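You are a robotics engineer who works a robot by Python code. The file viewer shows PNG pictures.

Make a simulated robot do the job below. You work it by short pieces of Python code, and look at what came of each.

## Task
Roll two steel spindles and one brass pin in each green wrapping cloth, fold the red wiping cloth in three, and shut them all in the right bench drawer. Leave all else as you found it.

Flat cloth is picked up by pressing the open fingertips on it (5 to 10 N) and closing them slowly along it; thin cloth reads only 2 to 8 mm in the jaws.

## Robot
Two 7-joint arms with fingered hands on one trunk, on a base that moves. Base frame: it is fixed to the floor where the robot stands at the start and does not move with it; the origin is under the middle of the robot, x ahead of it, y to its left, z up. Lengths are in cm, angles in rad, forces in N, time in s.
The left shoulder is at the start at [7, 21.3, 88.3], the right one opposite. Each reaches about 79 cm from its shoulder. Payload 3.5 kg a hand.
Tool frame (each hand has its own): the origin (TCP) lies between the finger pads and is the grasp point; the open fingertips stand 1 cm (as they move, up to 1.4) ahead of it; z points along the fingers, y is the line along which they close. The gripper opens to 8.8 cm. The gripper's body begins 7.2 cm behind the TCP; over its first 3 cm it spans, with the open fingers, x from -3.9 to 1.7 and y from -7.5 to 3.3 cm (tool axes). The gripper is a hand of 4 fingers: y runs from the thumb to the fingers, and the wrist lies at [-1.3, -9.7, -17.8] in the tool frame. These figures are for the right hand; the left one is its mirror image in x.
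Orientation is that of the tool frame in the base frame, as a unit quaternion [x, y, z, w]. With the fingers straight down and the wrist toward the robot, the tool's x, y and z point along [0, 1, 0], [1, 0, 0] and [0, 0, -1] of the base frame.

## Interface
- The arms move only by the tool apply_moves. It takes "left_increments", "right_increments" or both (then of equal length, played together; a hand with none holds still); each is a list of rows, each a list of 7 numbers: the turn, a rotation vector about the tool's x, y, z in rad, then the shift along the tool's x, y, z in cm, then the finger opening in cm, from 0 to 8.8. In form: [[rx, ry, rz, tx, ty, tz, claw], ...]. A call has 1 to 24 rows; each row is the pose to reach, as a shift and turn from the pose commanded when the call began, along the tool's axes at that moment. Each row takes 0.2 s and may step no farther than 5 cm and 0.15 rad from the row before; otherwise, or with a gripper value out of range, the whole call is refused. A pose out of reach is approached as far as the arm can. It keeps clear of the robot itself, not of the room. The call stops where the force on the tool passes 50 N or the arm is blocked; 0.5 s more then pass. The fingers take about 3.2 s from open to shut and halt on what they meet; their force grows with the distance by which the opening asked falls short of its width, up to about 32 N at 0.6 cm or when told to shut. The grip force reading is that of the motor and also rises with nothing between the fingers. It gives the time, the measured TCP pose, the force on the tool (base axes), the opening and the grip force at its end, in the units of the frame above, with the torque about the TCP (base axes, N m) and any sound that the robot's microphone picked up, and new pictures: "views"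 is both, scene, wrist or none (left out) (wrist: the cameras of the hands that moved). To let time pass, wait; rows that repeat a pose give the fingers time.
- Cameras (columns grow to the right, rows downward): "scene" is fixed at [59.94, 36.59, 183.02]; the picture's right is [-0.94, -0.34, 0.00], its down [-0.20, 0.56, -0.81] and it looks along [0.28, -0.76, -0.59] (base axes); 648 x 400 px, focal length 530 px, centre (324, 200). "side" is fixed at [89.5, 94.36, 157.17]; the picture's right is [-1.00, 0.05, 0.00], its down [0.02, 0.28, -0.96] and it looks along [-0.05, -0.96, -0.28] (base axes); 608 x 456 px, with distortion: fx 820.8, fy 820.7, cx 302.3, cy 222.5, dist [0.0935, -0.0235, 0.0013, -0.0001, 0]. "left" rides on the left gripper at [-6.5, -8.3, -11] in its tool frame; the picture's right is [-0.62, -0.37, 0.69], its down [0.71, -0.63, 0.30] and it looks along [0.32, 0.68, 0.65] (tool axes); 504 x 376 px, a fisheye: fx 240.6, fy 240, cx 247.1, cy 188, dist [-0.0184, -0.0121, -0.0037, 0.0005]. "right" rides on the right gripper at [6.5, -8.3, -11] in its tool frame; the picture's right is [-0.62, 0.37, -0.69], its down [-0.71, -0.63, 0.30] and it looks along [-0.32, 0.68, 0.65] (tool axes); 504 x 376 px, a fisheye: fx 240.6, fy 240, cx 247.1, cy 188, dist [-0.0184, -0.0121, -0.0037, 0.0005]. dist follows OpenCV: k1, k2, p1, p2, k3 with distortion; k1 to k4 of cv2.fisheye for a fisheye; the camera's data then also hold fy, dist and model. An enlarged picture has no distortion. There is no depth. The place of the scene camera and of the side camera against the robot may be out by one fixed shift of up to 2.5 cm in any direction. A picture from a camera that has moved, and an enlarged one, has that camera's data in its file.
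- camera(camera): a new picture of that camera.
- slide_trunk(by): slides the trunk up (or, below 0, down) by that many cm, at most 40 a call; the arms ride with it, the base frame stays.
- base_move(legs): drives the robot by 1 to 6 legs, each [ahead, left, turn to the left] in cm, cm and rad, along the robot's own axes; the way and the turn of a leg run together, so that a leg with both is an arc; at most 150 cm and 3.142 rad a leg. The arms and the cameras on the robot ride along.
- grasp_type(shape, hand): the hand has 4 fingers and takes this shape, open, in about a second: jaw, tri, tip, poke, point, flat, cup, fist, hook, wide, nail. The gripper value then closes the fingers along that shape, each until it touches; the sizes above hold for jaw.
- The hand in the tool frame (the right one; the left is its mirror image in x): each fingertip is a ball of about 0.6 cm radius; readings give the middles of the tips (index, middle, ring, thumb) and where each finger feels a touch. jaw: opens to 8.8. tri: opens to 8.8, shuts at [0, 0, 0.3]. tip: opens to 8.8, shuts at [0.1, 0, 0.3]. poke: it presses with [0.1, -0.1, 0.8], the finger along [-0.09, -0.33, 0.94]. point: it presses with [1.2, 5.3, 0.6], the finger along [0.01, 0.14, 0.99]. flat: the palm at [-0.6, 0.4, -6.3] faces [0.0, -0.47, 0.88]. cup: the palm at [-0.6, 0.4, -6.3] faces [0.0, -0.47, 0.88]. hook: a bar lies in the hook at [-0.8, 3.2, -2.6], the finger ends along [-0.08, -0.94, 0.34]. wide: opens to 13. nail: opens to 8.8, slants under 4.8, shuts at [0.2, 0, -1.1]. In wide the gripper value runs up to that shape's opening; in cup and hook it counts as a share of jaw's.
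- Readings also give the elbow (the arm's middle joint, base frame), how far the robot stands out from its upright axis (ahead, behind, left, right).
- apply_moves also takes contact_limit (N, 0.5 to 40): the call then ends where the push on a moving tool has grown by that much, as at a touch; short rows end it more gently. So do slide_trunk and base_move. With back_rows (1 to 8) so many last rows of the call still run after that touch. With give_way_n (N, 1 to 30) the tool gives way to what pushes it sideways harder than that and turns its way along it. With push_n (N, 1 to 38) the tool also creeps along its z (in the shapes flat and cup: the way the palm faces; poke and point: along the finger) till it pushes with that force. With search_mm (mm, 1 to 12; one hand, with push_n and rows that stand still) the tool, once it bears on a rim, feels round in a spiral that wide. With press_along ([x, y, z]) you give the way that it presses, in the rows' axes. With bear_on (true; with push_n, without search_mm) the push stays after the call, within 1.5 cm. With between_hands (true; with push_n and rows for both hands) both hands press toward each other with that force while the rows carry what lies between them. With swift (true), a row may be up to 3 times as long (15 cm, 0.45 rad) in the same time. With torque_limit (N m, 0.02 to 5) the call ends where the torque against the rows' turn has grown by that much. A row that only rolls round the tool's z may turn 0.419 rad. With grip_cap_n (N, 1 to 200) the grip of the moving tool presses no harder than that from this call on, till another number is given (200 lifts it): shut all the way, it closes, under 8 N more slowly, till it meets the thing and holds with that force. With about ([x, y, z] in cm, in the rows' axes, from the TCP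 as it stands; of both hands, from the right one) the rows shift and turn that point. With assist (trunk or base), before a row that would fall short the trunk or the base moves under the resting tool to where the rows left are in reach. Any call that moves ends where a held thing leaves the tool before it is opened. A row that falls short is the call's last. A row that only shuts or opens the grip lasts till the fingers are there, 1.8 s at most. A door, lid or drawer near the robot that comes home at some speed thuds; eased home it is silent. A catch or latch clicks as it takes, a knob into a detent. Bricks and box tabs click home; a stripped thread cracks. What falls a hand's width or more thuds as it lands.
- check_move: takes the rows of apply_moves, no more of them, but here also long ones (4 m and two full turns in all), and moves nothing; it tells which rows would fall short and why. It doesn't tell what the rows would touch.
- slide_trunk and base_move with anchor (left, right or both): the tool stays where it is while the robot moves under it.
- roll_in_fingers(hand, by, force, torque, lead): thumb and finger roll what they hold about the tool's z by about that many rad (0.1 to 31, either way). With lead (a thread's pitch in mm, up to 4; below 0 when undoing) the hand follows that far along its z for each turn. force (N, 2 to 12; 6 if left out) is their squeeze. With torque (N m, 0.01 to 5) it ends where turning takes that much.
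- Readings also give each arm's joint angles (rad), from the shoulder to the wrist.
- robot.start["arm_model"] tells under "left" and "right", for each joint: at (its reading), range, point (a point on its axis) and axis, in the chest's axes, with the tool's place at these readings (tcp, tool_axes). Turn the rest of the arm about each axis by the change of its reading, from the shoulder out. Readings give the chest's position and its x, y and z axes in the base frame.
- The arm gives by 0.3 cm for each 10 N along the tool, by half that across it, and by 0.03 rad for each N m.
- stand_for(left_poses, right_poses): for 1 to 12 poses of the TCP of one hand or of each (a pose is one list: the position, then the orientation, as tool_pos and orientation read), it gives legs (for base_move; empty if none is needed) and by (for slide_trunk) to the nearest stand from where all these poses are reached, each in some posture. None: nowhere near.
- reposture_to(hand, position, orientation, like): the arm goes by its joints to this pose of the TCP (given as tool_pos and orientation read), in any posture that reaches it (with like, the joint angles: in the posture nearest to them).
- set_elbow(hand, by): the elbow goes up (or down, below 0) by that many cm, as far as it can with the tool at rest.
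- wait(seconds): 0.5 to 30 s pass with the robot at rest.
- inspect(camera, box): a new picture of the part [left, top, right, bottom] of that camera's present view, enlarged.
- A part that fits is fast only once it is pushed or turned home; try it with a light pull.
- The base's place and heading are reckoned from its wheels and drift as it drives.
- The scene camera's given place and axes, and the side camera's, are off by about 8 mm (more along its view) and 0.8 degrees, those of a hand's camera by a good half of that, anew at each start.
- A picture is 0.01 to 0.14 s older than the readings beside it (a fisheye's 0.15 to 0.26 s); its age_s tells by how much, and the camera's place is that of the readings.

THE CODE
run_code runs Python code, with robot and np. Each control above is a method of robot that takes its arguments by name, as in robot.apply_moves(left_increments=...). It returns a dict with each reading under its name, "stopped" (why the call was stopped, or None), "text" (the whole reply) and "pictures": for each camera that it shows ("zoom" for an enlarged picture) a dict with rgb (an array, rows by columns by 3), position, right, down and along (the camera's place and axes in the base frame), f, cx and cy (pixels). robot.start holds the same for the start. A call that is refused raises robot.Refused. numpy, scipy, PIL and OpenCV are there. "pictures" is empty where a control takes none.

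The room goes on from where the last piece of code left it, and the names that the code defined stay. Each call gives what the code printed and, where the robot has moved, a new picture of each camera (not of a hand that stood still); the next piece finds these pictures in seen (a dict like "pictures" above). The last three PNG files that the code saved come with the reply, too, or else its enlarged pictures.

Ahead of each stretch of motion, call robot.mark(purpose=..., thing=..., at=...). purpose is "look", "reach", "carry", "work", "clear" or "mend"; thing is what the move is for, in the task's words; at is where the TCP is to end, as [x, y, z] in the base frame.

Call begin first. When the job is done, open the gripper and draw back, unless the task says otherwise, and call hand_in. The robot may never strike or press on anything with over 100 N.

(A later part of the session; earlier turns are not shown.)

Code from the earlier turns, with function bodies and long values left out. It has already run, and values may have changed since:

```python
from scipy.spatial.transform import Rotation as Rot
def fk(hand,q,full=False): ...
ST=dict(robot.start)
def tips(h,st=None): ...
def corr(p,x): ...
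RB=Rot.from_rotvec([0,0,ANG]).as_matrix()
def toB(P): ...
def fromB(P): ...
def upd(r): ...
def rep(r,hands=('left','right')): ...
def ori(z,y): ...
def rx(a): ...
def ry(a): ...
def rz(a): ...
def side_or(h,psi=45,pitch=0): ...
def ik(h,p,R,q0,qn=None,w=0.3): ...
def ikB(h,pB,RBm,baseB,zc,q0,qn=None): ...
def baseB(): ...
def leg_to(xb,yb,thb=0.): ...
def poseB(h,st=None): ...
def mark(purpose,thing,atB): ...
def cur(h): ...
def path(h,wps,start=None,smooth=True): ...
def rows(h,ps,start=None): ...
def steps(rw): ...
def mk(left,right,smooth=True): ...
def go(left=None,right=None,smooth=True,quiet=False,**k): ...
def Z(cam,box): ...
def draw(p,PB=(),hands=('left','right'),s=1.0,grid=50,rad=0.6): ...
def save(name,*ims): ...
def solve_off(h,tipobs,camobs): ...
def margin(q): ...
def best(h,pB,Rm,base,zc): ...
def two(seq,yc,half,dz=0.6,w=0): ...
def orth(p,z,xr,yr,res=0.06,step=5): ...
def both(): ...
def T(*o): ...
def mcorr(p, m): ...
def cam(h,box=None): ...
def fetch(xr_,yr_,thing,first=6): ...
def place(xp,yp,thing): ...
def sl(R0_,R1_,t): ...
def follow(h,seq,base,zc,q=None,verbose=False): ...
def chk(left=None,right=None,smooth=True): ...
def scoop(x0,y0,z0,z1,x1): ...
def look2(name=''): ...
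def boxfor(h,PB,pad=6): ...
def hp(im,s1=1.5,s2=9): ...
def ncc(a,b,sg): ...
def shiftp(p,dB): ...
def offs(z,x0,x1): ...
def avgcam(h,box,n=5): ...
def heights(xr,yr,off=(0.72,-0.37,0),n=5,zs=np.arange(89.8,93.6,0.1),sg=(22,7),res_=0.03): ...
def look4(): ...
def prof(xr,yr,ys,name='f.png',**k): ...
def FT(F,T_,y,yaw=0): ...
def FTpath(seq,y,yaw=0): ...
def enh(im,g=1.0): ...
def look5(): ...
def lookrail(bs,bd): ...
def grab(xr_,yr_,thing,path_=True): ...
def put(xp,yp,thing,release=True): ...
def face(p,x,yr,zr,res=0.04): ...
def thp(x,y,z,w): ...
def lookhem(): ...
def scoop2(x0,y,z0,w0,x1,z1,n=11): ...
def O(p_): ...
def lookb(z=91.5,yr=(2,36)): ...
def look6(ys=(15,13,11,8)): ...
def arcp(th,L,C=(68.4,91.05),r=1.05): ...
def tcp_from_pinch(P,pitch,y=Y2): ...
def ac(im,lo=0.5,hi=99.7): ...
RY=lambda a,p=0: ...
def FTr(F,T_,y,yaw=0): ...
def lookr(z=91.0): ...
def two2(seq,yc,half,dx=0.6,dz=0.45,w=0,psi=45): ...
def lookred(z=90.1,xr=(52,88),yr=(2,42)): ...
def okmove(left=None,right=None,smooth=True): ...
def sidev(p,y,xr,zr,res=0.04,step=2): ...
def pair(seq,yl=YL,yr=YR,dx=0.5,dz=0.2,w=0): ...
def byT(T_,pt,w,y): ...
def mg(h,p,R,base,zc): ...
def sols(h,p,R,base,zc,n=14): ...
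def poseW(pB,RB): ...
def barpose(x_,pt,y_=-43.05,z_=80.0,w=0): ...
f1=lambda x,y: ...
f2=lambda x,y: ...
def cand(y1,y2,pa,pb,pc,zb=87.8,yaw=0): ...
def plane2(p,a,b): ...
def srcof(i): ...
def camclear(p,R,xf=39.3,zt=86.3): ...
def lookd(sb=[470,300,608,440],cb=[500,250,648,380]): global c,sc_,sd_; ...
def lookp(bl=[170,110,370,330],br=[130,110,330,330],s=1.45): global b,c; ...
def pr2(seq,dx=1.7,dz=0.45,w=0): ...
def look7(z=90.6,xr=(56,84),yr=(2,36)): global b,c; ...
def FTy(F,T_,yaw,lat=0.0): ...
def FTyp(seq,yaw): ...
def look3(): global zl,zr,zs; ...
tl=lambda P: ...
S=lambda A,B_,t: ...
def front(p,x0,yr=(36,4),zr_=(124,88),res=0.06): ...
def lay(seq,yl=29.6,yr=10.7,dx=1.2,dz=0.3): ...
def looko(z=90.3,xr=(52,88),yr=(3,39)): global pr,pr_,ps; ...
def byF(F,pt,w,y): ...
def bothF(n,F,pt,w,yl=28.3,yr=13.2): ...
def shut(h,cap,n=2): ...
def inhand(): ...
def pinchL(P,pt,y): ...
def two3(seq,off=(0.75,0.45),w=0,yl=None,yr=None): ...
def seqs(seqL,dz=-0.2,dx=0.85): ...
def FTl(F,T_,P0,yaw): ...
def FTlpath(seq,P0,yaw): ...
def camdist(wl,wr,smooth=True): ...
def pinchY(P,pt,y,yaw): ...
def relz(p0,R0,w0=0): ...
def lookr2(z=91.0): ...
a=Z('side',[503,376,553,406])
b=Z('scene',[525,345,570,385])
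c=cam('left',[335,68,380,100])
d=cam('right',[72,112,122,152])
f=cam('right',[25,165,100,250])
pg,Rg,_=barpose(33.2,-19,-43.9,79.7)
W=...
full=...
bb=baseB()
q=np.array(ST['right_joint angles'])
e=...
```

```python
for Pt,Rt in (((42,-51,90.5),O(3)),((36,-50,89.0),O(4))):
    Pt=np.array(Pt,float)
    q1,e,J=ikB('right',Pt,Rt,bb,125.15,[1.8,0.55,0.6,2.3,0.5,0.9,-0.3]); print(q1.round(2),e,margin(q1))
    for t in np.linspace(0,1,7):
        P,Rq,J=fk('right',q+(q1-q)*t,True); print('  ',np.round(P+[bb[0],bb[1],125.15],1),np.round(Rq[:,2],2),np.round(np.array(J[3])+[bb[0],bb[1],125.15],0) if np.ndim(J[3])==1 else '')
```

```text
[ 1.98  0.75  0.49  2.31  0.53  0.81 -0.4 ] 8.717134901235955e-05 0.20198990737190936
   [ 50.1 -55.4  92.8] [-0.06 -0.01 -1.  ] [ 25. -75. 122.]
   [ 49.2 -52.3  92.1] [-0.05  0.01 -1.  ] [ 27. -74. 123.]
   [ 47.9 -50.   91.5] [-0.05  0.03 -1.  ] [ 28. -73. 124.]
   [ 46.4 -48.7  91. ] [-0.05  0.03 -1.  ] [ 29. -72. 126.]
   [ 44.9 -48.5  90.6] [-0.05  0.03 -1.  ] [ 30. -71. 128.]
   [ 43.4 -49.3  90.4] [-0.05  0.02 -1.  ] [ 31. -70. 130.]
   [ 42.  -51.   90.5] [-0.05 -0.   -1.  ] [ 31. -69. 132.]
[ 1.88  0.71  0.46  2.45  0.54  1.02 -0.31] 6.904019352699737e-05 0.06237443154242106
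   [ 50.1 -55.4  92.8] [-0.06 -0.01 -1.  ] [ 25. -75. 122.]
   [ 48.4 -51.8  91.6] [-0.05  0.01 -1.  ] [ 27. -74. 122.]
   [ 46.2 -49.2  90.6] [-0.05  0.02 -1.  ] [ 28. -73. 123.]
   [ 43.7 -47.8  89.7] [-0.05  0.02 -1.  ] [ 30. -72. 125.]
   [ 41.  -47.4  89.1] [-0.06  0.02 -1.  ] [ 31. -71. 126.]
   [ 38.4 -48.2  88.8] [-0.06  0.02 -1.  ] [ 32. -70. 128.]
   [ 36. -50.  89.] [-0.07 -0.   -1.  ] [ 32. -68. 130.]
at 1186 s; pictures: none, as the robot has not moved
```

```python
Pt=np.array([42,-51,90.3]); Rt=O(3)
q1,e,J=ikB('right',Pt,Rt,bb,125.15,[1.8,0.55,0.5,2.3,0.5,0.9,-0.3])
mark('reach','right bench drawer',pg)
r=upd(robot.reposture_to(hand='right',position=[float(v) for v in fromB(Pt)],orientation=[float(v) for v in Rot.from_matrix(RB@Rt).as_quat()],like=[float(v) for v in q1])); rep(r,['right'])
print(toB(ST['right_elbow']))
W=[(4,(34.7,-49.0,87.8),O(3),2.6),(2,(32.7,-46.5,85.0),O(-6),2.6),(2,pg-3.2*Rg[:,2]+[-0.2,0,0.2],O(-14),2.6)]
full=W+[(2,pg,Rg,2.6),(2,)+barpose(38.5,-28,-43.75,79.7),(2,)+barpose(44.0,-38,-43.45,79.9),(2,)+barpose(50.0,-50,-43.35,79.9),(2,)+barpose(56,-60,-43.2,79.9),(2,)+barpose(63.4,-63,-43.05,80)]
chk(None,full)
zr=cam('right'); save('d.png',draw(zr,s=1.6,hands=()))
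save('e.png',ac(orth(zr,79.8,(26,44),(-56,-32),0.03,1)),ac(orth(zr,86,(30,44),(-56,-40),0.03,1)))
print(toB(zr['position']))
```

```text
t 1188.1 stopped: None
right B [ 41.99 -51.    90.34] z [-0.05 -0.   -1.  ] y [ 1.    0.   -0.05] F [-1.15 -0.34 -0.5 ] w 4.49 gf 0.1 q [ 2.    0.71  0.44  2.33  0.49  0.83 -0.38]
[ 32.05 -68.67 132.49]
{'right_increments': (20, (3.89, 0.105))} ['every row is in reach']
[ 34.22 -44.57 101.69]
at 1188 s; pictures: scene, right, side, d.png, e.png
```

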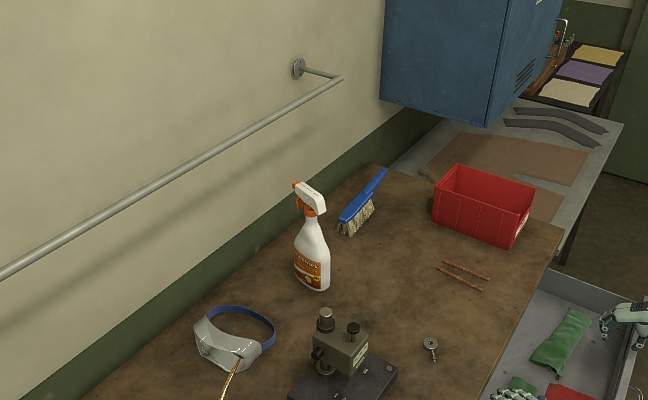

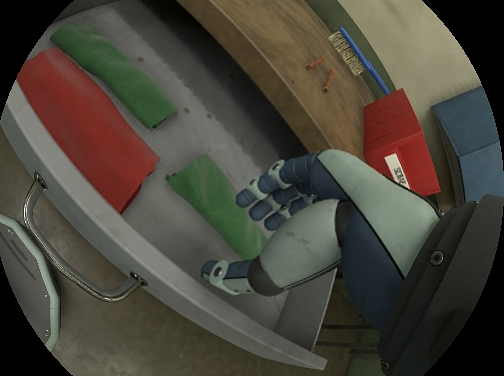

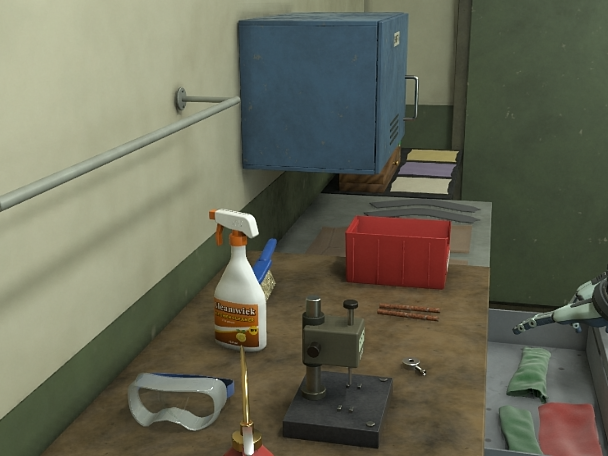

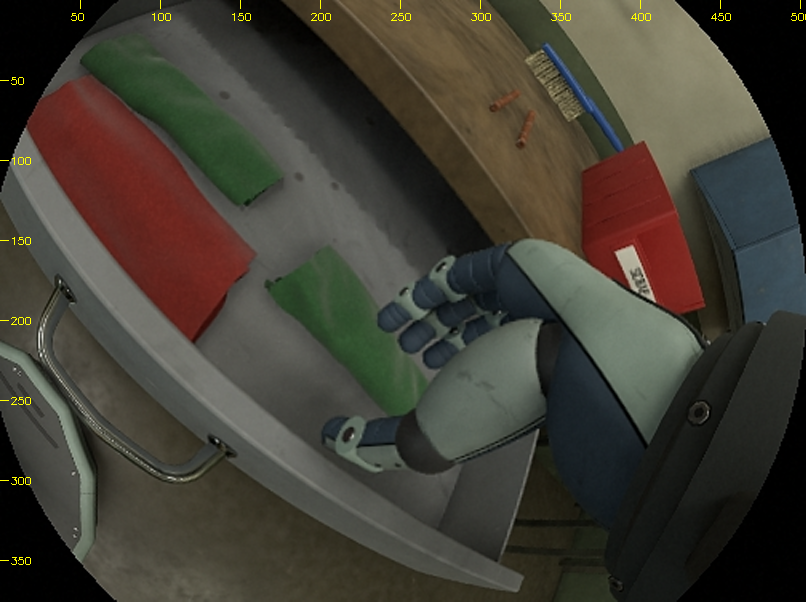

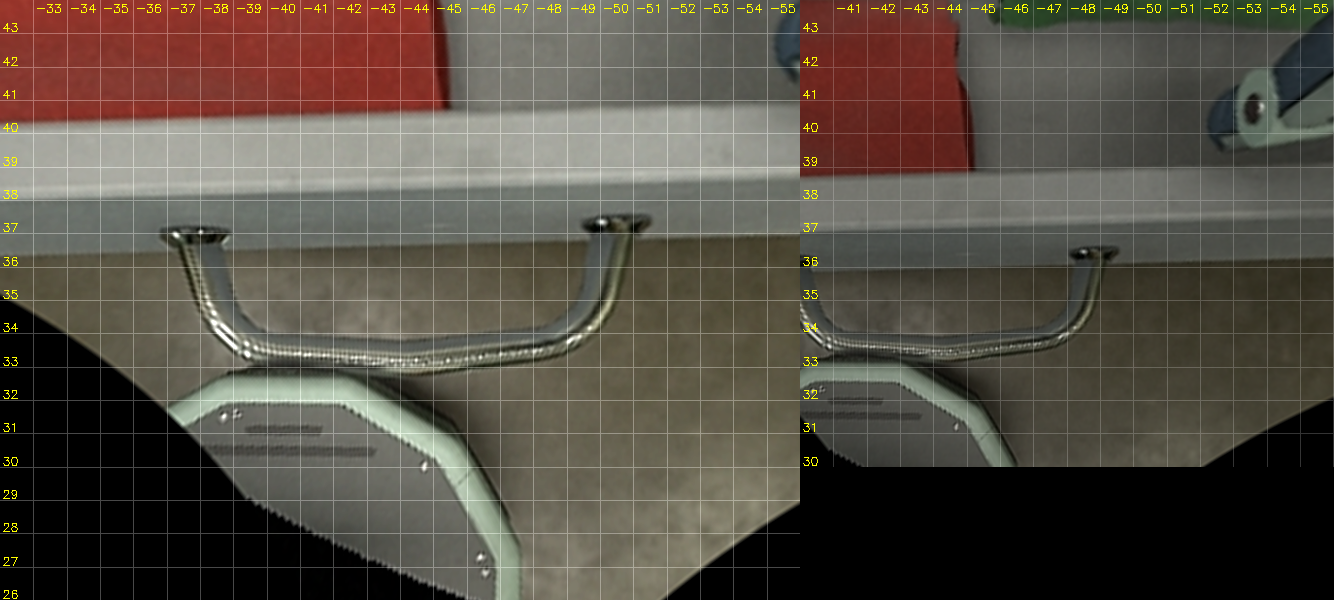

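```python
pg,Rg,_=barpose(33.3,-19,-43.9,79.7)
W=[(4,(34.5,-49.0,88.0),O(3),2.5),(2,(32.6,-46.5,85.0),O(-6),2.5),(2,pg-3.2*Rg[:,2]+[-0.2,0,0.2],O(-14),2.5)]
if okmove(None,W):
    r=go(None,W)
    if r['stopped'] is None:
        r=go(None,[(4,pg,Rg,2.5)],contact_limit=5)
        print([np.round(toB(t),2) for t in tips('right')])
    zr=cam('right',[130,130,340,340]); zl=cam('left',[420,50,490,130])
    save('d.png',ac(draw(zr,s=1.5,hands=())),ac(draw(zl,s=1.5,hands=())))
```

```text
t 1191.6 stopped: None
right B [ 32.43 -43.82  81.85] z [ 0.24 -0.   -0.97] y [ 0.97 -0.    0.24] F [-1.06 -0.31 -0.6 ] w 2.38 gf 0.0 q [ 1.03  0.57  0.94  2.25  1.03  1.81 -0.02]
t 1193.4 stopped: None
right B [ 33.65 -43.91  78.8 ] z [ 0.32 -0.   -0.95] y [ 0.95 -0.    0.32] F [-0.84 -0.35 -0.7 ] w 2.38 gf 0.1 q [1.02 0.43 0.8  2.06 1.07 1.87 0.19]
[array([ 35.52, -43.46,  79.08]), array([ 35.57, -44.75,  79.02]), array([ 35.42, -46.28,  79.4 ]), array([ 32.01, -43.94,  77.92])]
at 1193 s; pictures: scene, right, side, d.png
```

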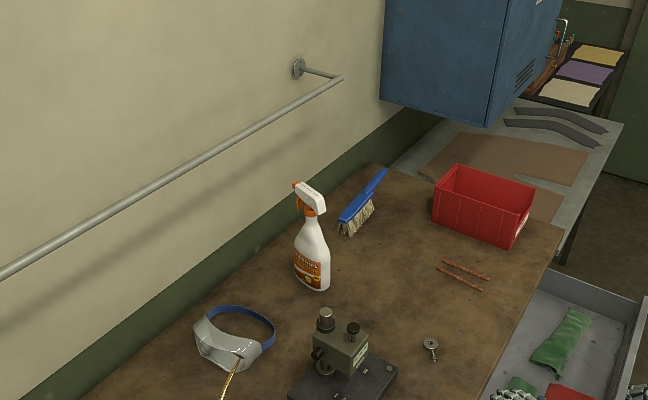

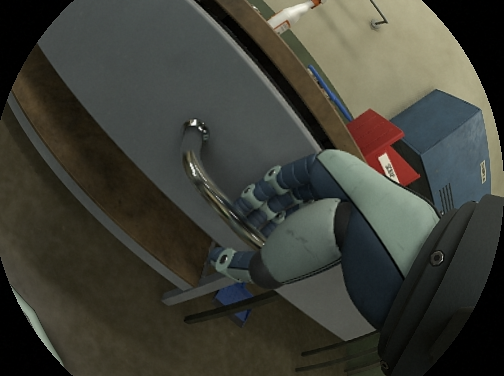

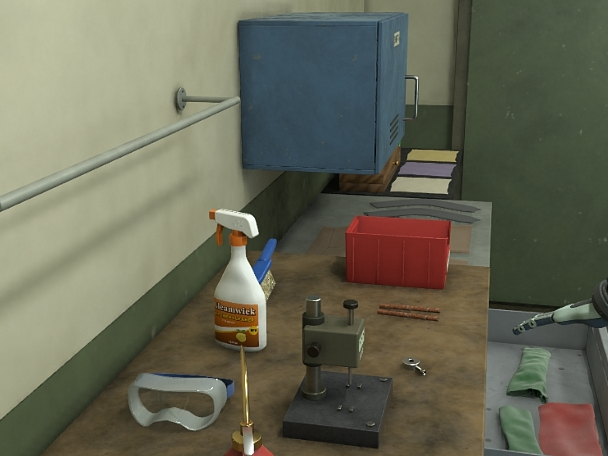

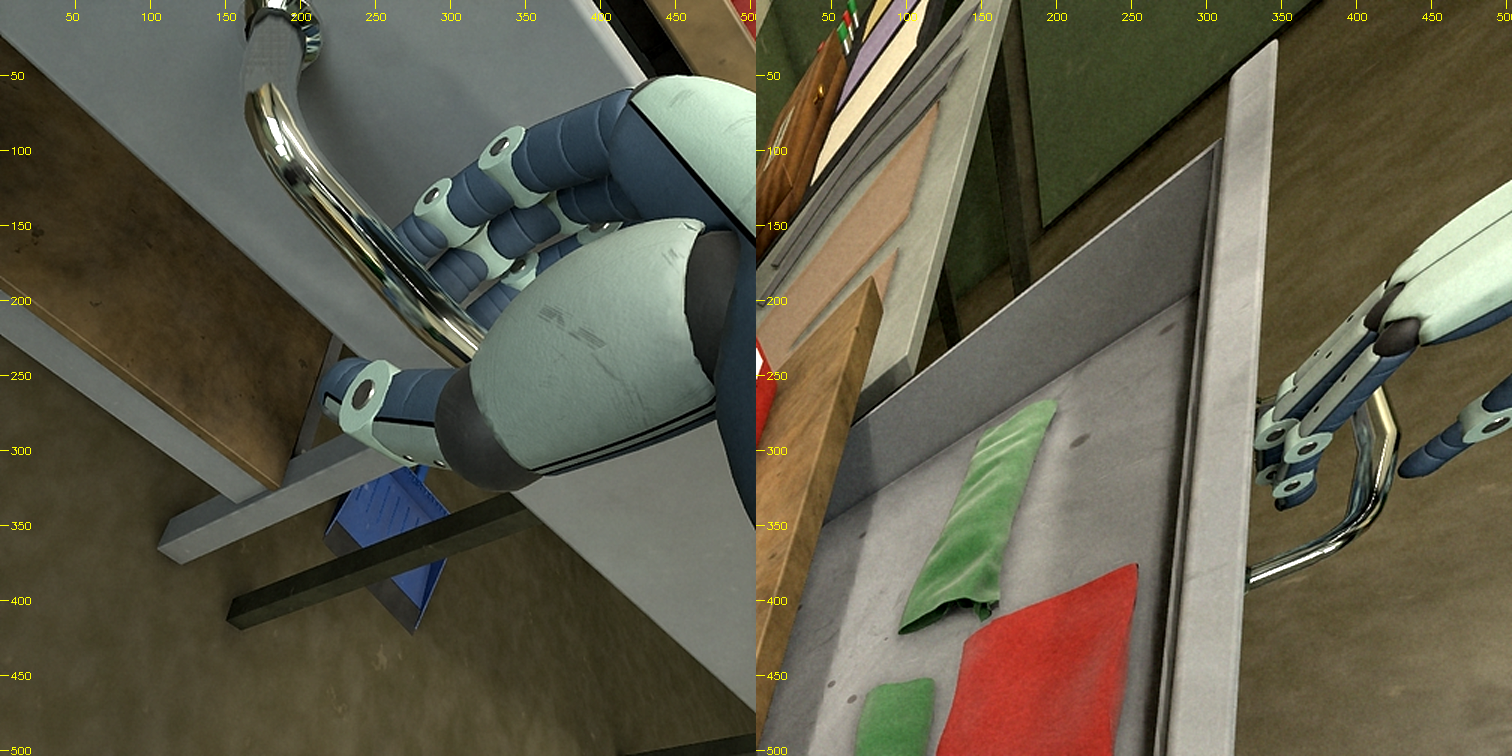

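```python
W=[(2,)+barpose(34.2,-20.5,-43.9,79.7),(4,)+barpose(38.5,-28,-43.78,79.7),(5,)+barpose(44.0,-38,-43.62,79.8),(5,)+barpose(50.0,-50,-43.47,79.85),(5,)+barpose(56,-60,-43.32,79.9)]
W2=[(2,)+barpose(63.6,-63,-43.1,80)]
mark('work','right bench drawer',W2[-1][1])
if okmove(None,W+W2,False):
    r=upd(robot.apply_moves(right_increments=[[0]*7]*1,grip_cap_n=12)); rep(r,['right'])
    if ST['right_grip_force']<7: r=upd(robot.wait(seconds=0.5)); rep(r,['right'])
    r=go(None,W,smooth=False)
    print([l for l in r['text'].split('\n') if 'sound' in l])
    zr=cam('right'); zl=cam('left',[290,0,470,230]); zs=Z('side',[450,280,608,456])
    save('d.png',draw(zr,s=1.5,hands=()),ac(draw(zl,s=1.3,hands=())))
    save('e.png',ac(draw(zs,s=1.4,hands=())))
```

```text
t 1195.3 stopped: None
right B [ 33.76 -43.88  78.67] z [ 0.32 -0.   -0.95] y [ 0.95 -0.    0.32] F [ 2.33  0.57 -0.6 ] w 0.0 gf 11.7 q [1.02 0.42 0.8  2.06 1.07 1.86 0.2 ]
right_touch [[0.64, 0.6, -1.1], None, [-2.53, 0.56, -0.59], [0.05, -0.41, -0.58]]
t 1200.0 stopped: None
right B [ 56.56 -43.35  79.14] z [ 0.87  0.   -0.5 ] y [0.5  0.   0.87] F [-5.18 -0.46 -6.3 ] w 0.0 gf 12.0 q [ 1.   -0.09  0.28  0.98  0.87  1.72  0.59]
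right_touch [None, None, None, [0.16, -1.43, -2.98]]
['right_touch: [-, -, -, [0.16, -1.43, -2.98]]']
[]
at 1200 s; pictures: scene, right, side, d.png, e.png
```

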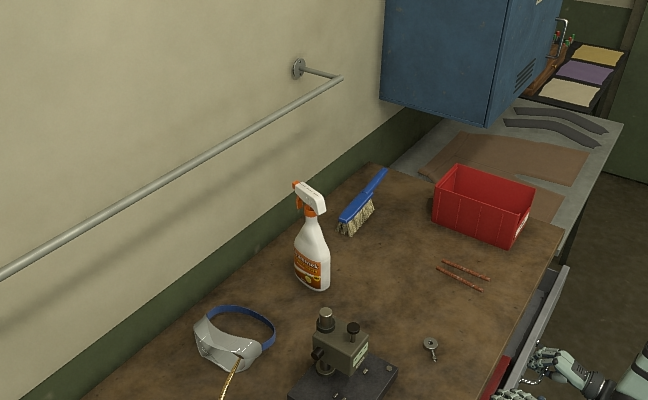

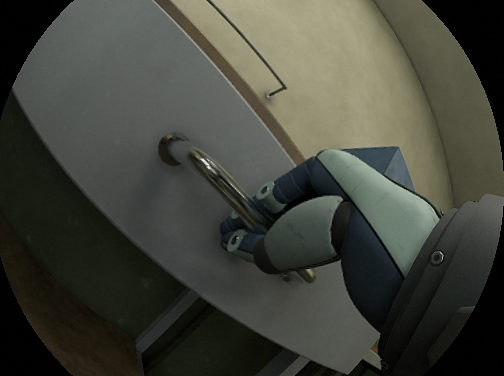

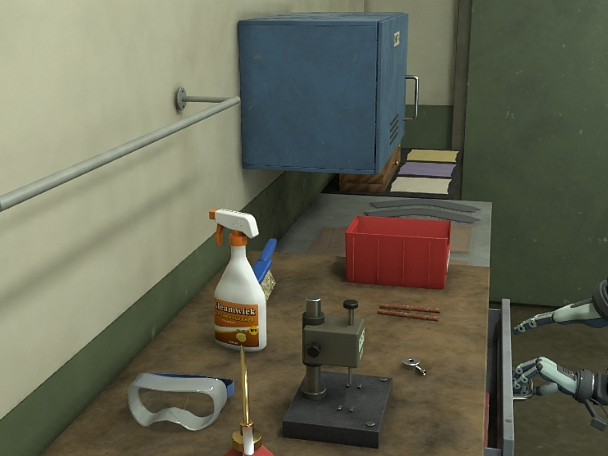

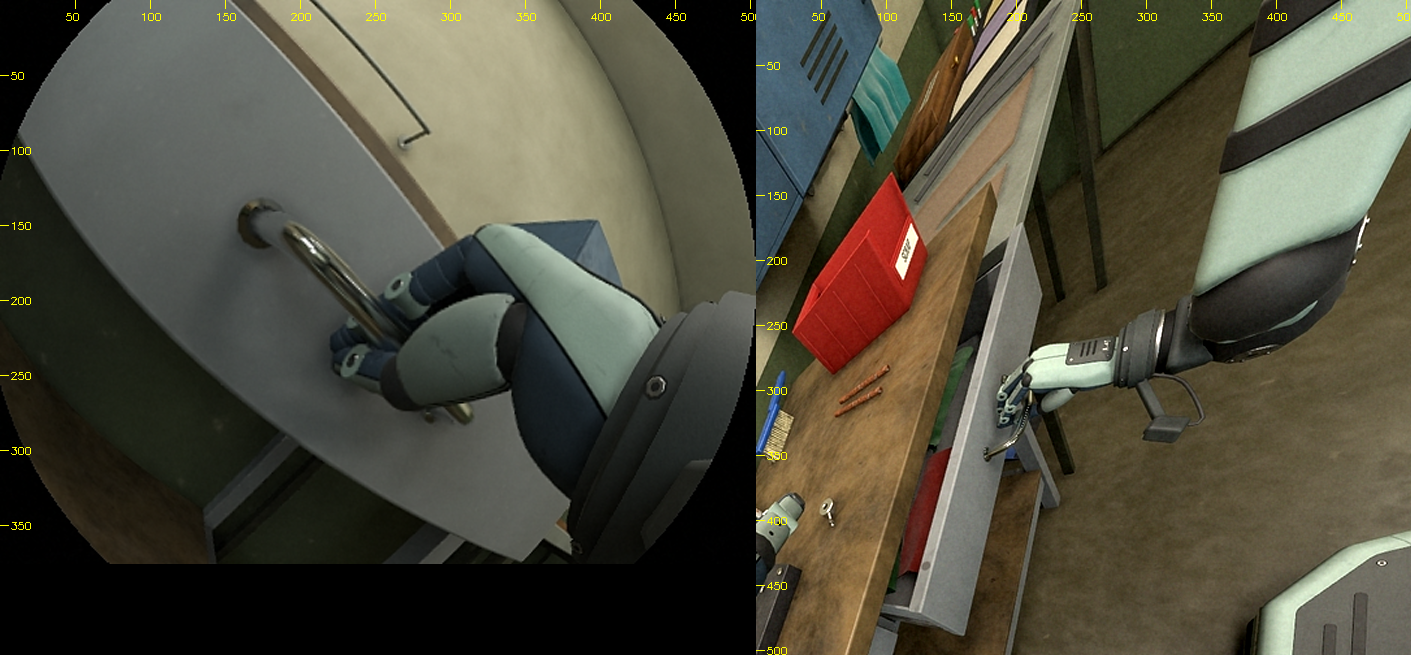

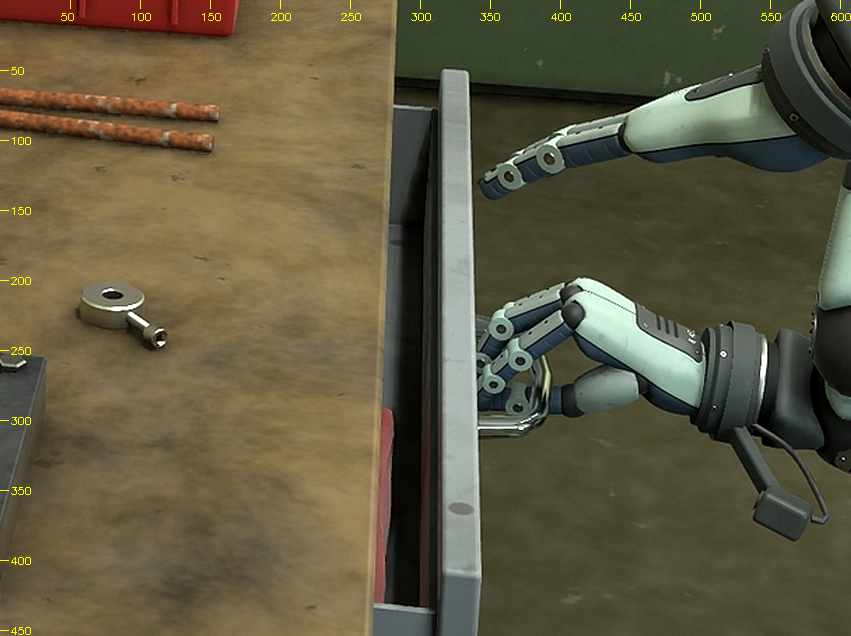

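```python
Wa=[(7,(63.6,-43.18,78.75),O(-65),0)]
Wb=[(8,(67.4,-43.08,78.75),O(-65),0)]
chk(None,Wa+Wb,False)
if okmove(None,Wa+Wb,False):
    r=go(None,Wa,smooth=False)
    if r['stopped'] is None:
        r=go(None,Wb,smooth=False,contact_limit=9)
    print([l for l in r['text'].split('\n') if 'sound' in l],[np.round(toB(t),2) for t in tips('right')])
    zr=cam('right'); zl=cam('left',[270,0,450,230]); zs=Z('side',[450,280,608,456])
    save('d.png',draw(zr,s=1.5,hands=()),ac(draw(zl,s=1.3,hands=())))
    save('e.png',ac(draw(zs,s=1.4,hands=())))
```

```text
{'right_increments': (15, (1.01, 0.013))} ['right hand would fall short: row 11, 12, 13, 14, 15 (row 11: the arm is stretched; short by 0.4 cm and 0.0 rad; the last pose is in reach with the trunk moved by -10.0 cm; with assist the robot looks for a place from which the rows are in reach)']
['right hand would fall short: row 11, 12, 13, 14, 15 (row 11: the arm is stretched; short by 0.4 cm and 0.0 rad; the last pose is in reach with the trunk moved by -10.0 cm; with assist the robot looks for a place from which the rows are in reach)']
at 1200 s; pictures: scene, side
```

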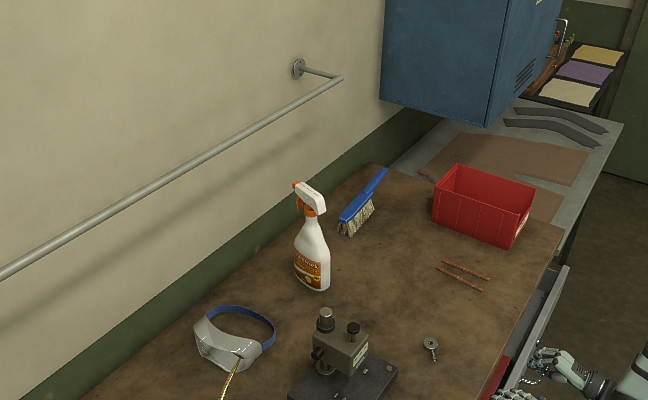

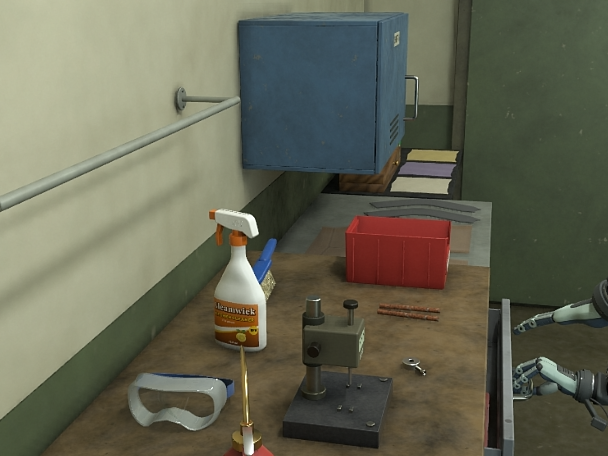

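```python
r=upd(robot.base_move(legs=[[6.2,0.15,0]],contact_limit=12)); rep(r,['right']); print(baseB())
p0,R0,_=cur('right')
Wb=[(2,(p0[0]+1.2,p0[1]+0.03,78.8),O(-63),0),(7,(67.8,p0[1]+0.12,78.75),O(-65),0)]
if r['stopped'] is None and okmove(None,Wb,False):
    r=go(None,Wb,smooth=False,contact_limit=9)
print([l for l in r['text'].split('\n') if 'sound' in l],[np.round(toB(t),2) for t in tips('right')])
zr=cam('right'); zl=cam('left',[290,0,470,230]); zs=Z('side',[450,280,608,456])
save('d.png',draw(zr,s=1.5,hands=()),ac(draw(zl,s=1.3,hands=())))
save('e.png',ac(draw(zs,s=1.4,hands=())))
```

```text
t 1202.9 stopped: None
right B [ 63.01 -43.11  79.22] z [ 0.87  0.01 -0.5 ] y [0.5  0.   0.87] F [ -1.99   0.05 -10.7 ] w 0.0 gf 12.4 q [ 1.   -0.09  0.28  0.97  0.87  1.72  0.59]
right_touch [None, None, None, [0.16, -1.23, -2.87]]
[  9.34 -28.9   -0.  ]
t 1205.6 stopped: stopped in row 9 (right hand): the force on the tool changed by as much as was asked; the commanded pose now lies on the row's line, as far along as the tool got
right B [ 66.97 -42.98  78.7 ] z [ 0.9  -0.   -0.43] y [ 0.43 -0.    0.9 ] F [-4.2   0.13 -0.5 ] w 0.0 gf 3.4 q [ 0.87 -0.17  0.08  0.6   0.65  1.5   0.47]
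right_touch [[0.21, -0.09, 0.58], None, None, None]
heard click
['right_touch: [[0.21, -0.09, 0.58], -, -, -]']
[] [array([ 67.21, -42.42,  78.69]), array([ 67.33, -43.93,  78.75]), array([ 67.07, -45.33,  78.93]), array([ 66.9 , -43.1 ,  78.01])]
at 1206 s; pictures: scene, right, left, side, d.png, e.png
```

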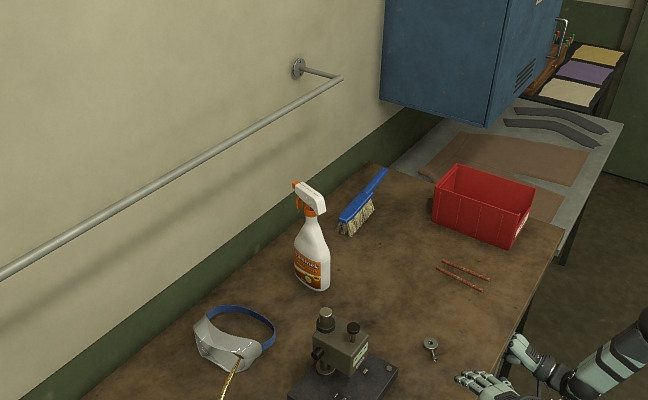

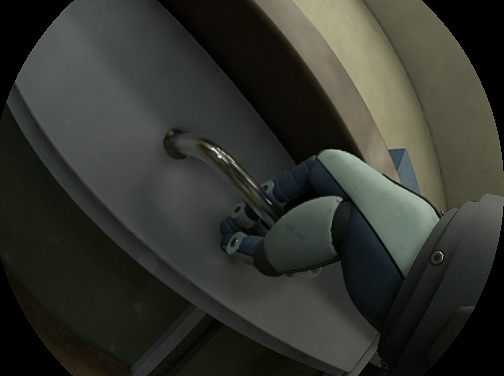

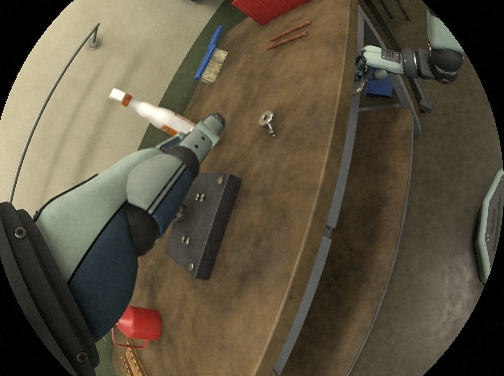

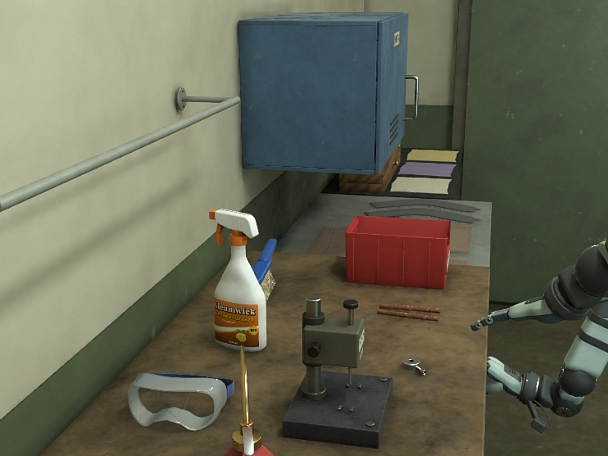

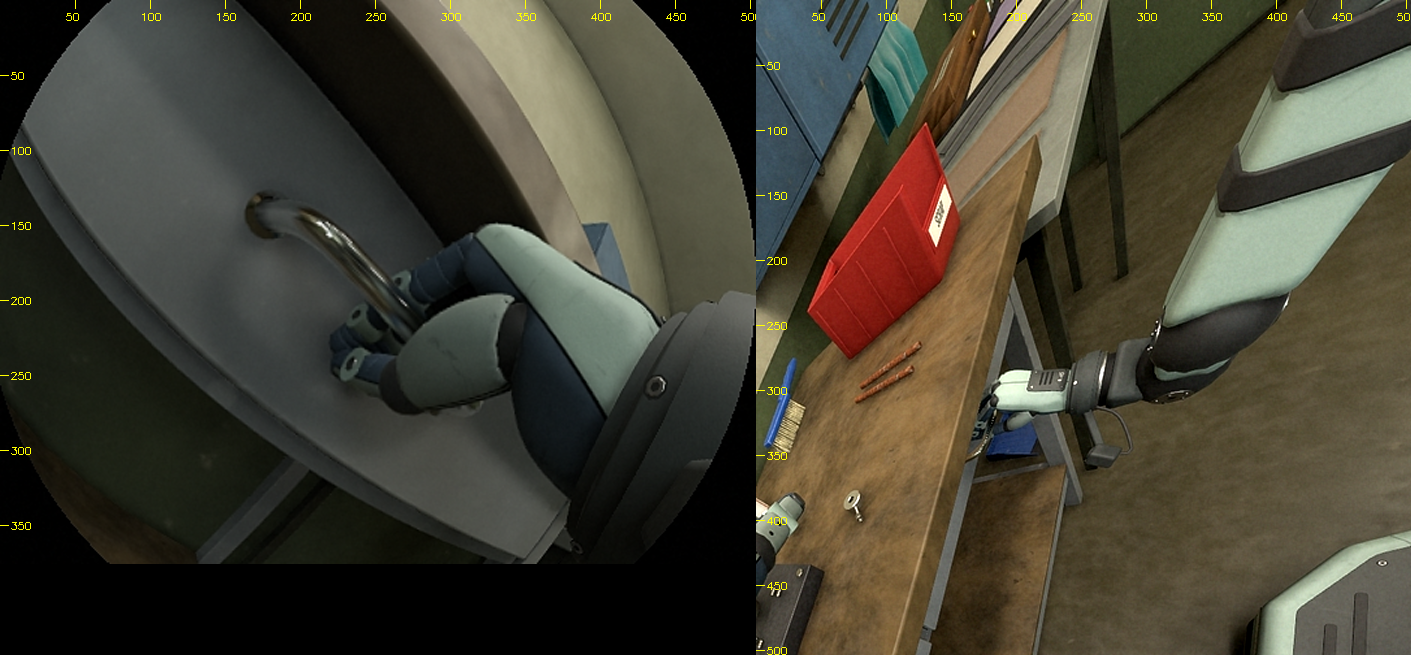

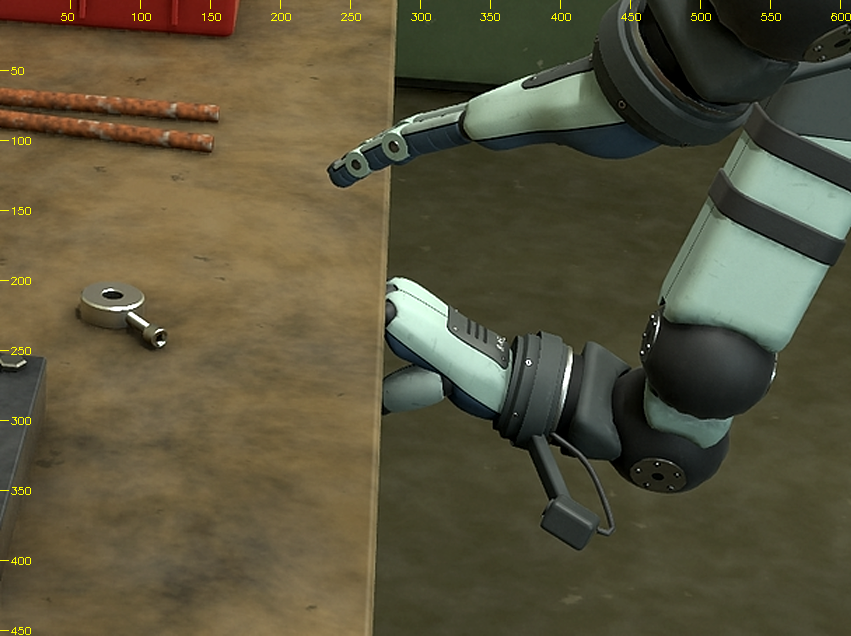

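```python
p0,R0,_=cur('right'); zt=R0[:,2]
W=[(1,p0-zt*d,R0,w) for d,w in ((0.5,0.7),(0.9,1.3),(1.2,1.9),(1.5,2.5),(1.8,3.1),(2.4,3.3),(3.6,3.3),(5.4,3.3))]
W+=[(2,p0-zt*5.4+np.array([-4.5,0,1.2]),O(-60),4.4),(5,(47.0,-44.0,86.0),O(-45),7.0)]
wl=[(8,None,None,8.8),(7,(46.0,-2.0,103.0),None,8.8)]
mark('clear','right bench drawer',W[-1][1])
chk(wl,W,False)
if okmove(wl,W,False):
    r=go(wl,W,smooth=False)
    print([l for l in r['text'].split('\n') if 'heard' in l or 'sound' in l])
    zr=cam('right'); zl=cam('left')
    save('d.png',draw(zr,s=1.5,hands=()),draw(zl,s=1.5,hands=()))
```

```text
{'left_increments': (15, (1.35, 0.0)), 'right_increments': (15, (2.33, 0.052))} ['right hand would fall short: row 12, 13, 14, 15 (row 12: joint 6 at its end (1 is at the shoulder); short by 1.8 cm and 0.035 rad; another posture of the arm reaches the last pose; with assist the robot looks for a place from which the rows are in reach)']
['right hand would fall short: row 12, 13, 14, 15 (row 12: joint 6 at its end (1 is at the shoulder); short by 1.8 cm and 0.035 rad; another posture of the arm reaches the last pose; with assist the robot looks for a place from which the rows are in reach)']
at 1206 s; pictures: scene, side
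```

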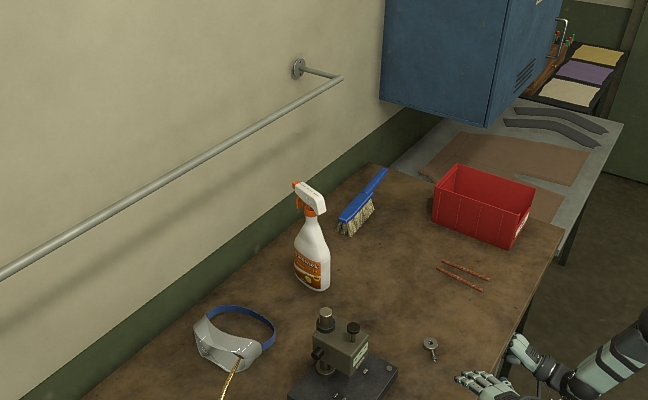

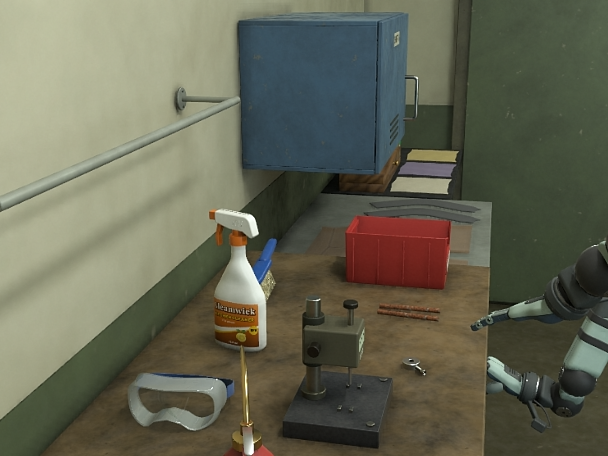

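```python
W=[(1,p0-zt*d,R0,w) for d,w in ((0.5,0.7),(0.9,1.3),(1.2,1.9),(1.5,2.5),(1.8,3.1),(2.4,3.3),(3.6,3.3),(5.4,3.3))]
W+=[(2,p0-zt*5.4+np.array([-4.0,0,0.6]),O(-56),4.4),(5,(50.0,-44.0,84.0),O(-30),7.0)]
mark('clear','right bench drawer',W[-1][1])
if okmove(None,W,False):
    r=go(None,W,smooth=False)
    print([l for l in r['text'].split('\n') if 'heard' in l or 'sound' in l])
    zr=cam('right'); zl=cam('left')
    save('d.png',draw(zr,s=1.5,hands=()),draw(zl,s=1.5,hands=()))
    z2=cam('left',[300,190,370,280]); z3=cam('right',[20,0,160,140])
    save('e.png',ac(draw(z2,s=1.4,hands=())),ac(draw(z3,s=1.4,hands=())))
```

```text
t 1209.0 stopped: None
right B [ 50.09 -44.08  84.12] z [ 0.5  -0.   -0.87] y [0.87 0.01 0.5 ] F [-0.93 -0.38 -0.8 ] w 7.17 gf 0.1 q [1.25 0.39 0.78 2.01 1.17 1.81 0.31]
[]
at 1209 s; pictures: scene, right, side, d.png, e.png
```

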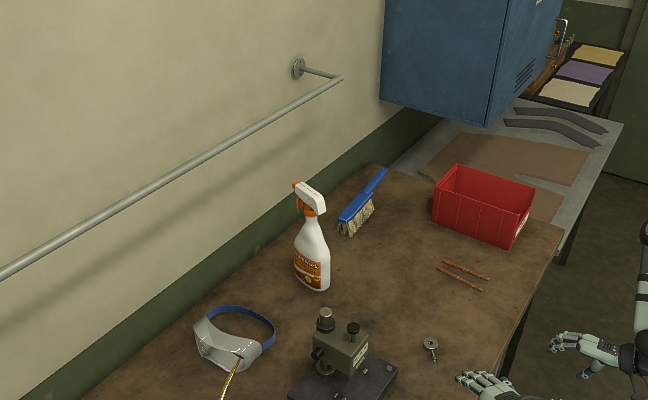

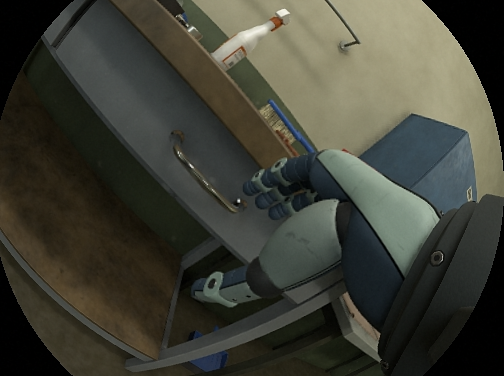

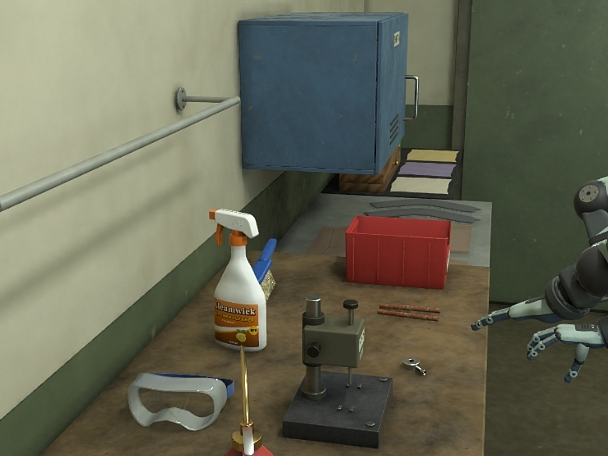

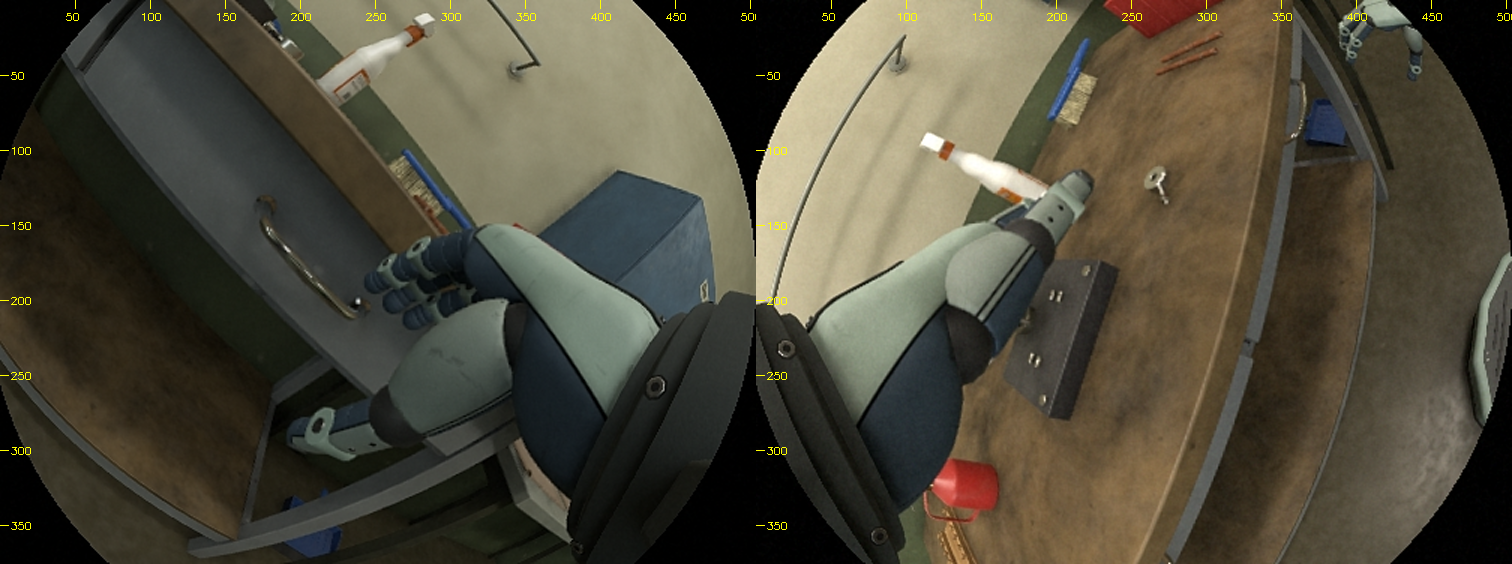

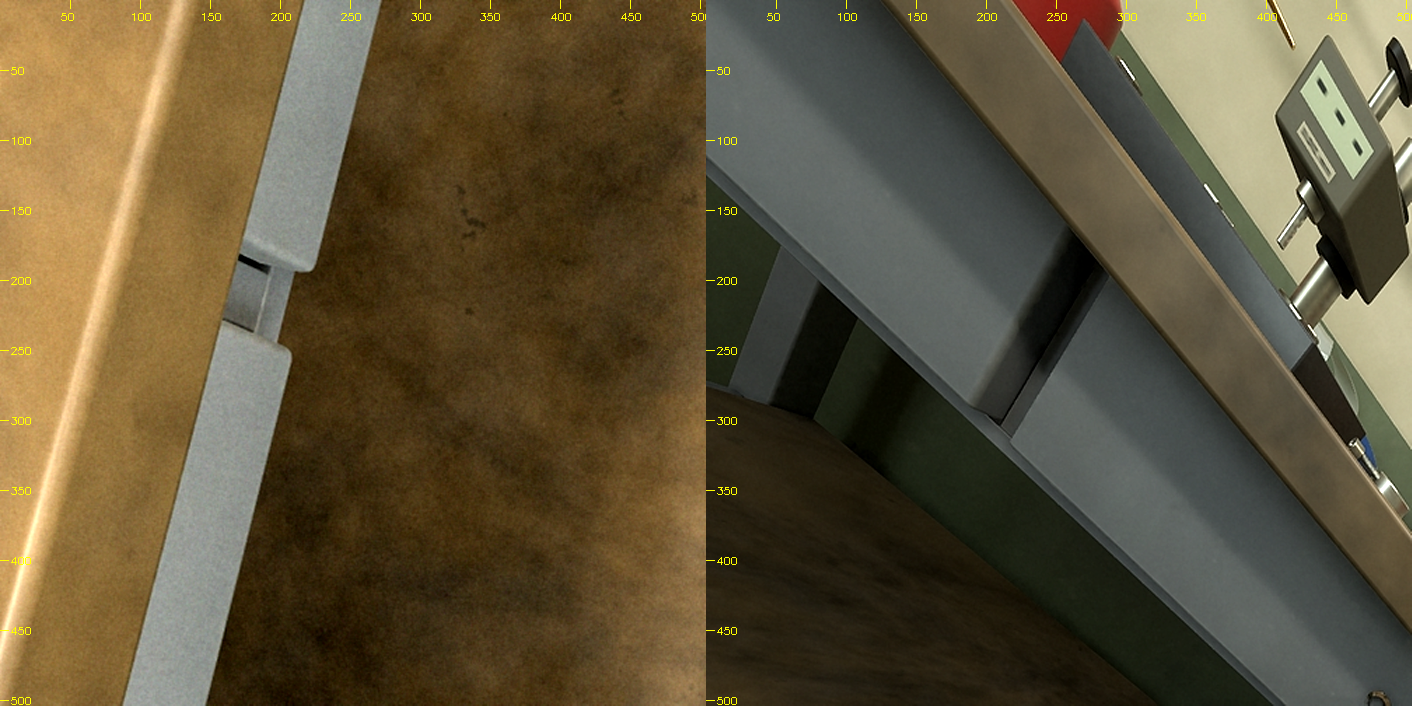

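```python
P0s=robot.start['pictures']; print(list(P0s))
sc=robot.camera(camera='scene')['pictures']['scene']; sd=robot.camera(camera='side')['pictures']['side']
save('d.png',P0s['scene']['rgb'],sc['rgb'])
if 'side' in P0s: save('e.png',P0s['side']['rgb'],sd['rgb'])
```

```text
['scene', 'right', 'left', 'side']
at 1209 s; pictures: d.png, e.png
```

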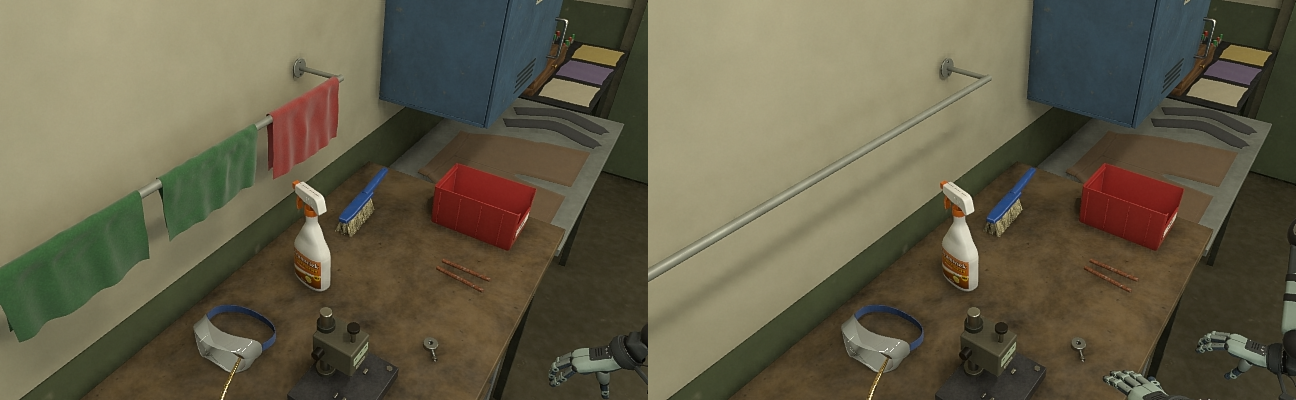

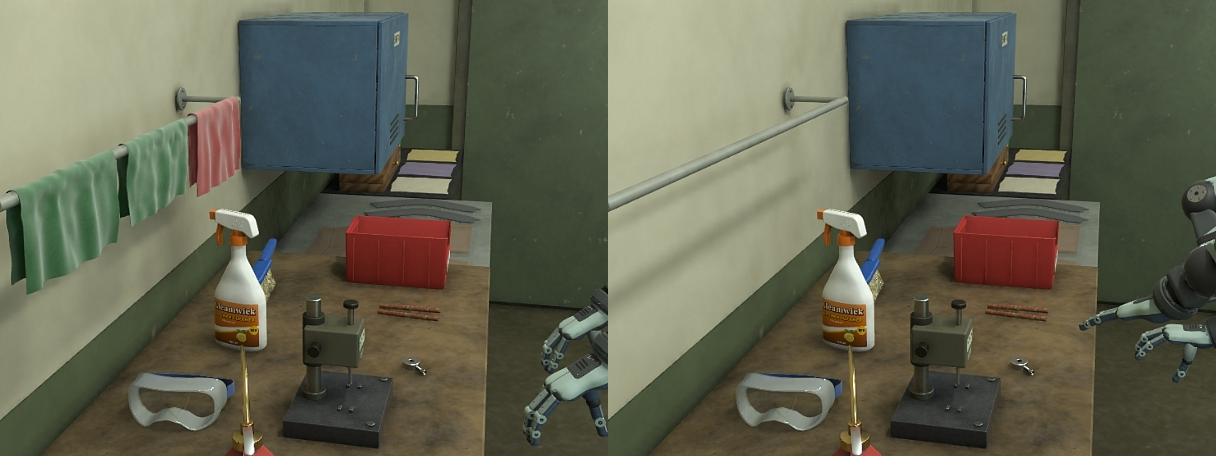

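Request:
hand_in()

```text
Handed in.
```

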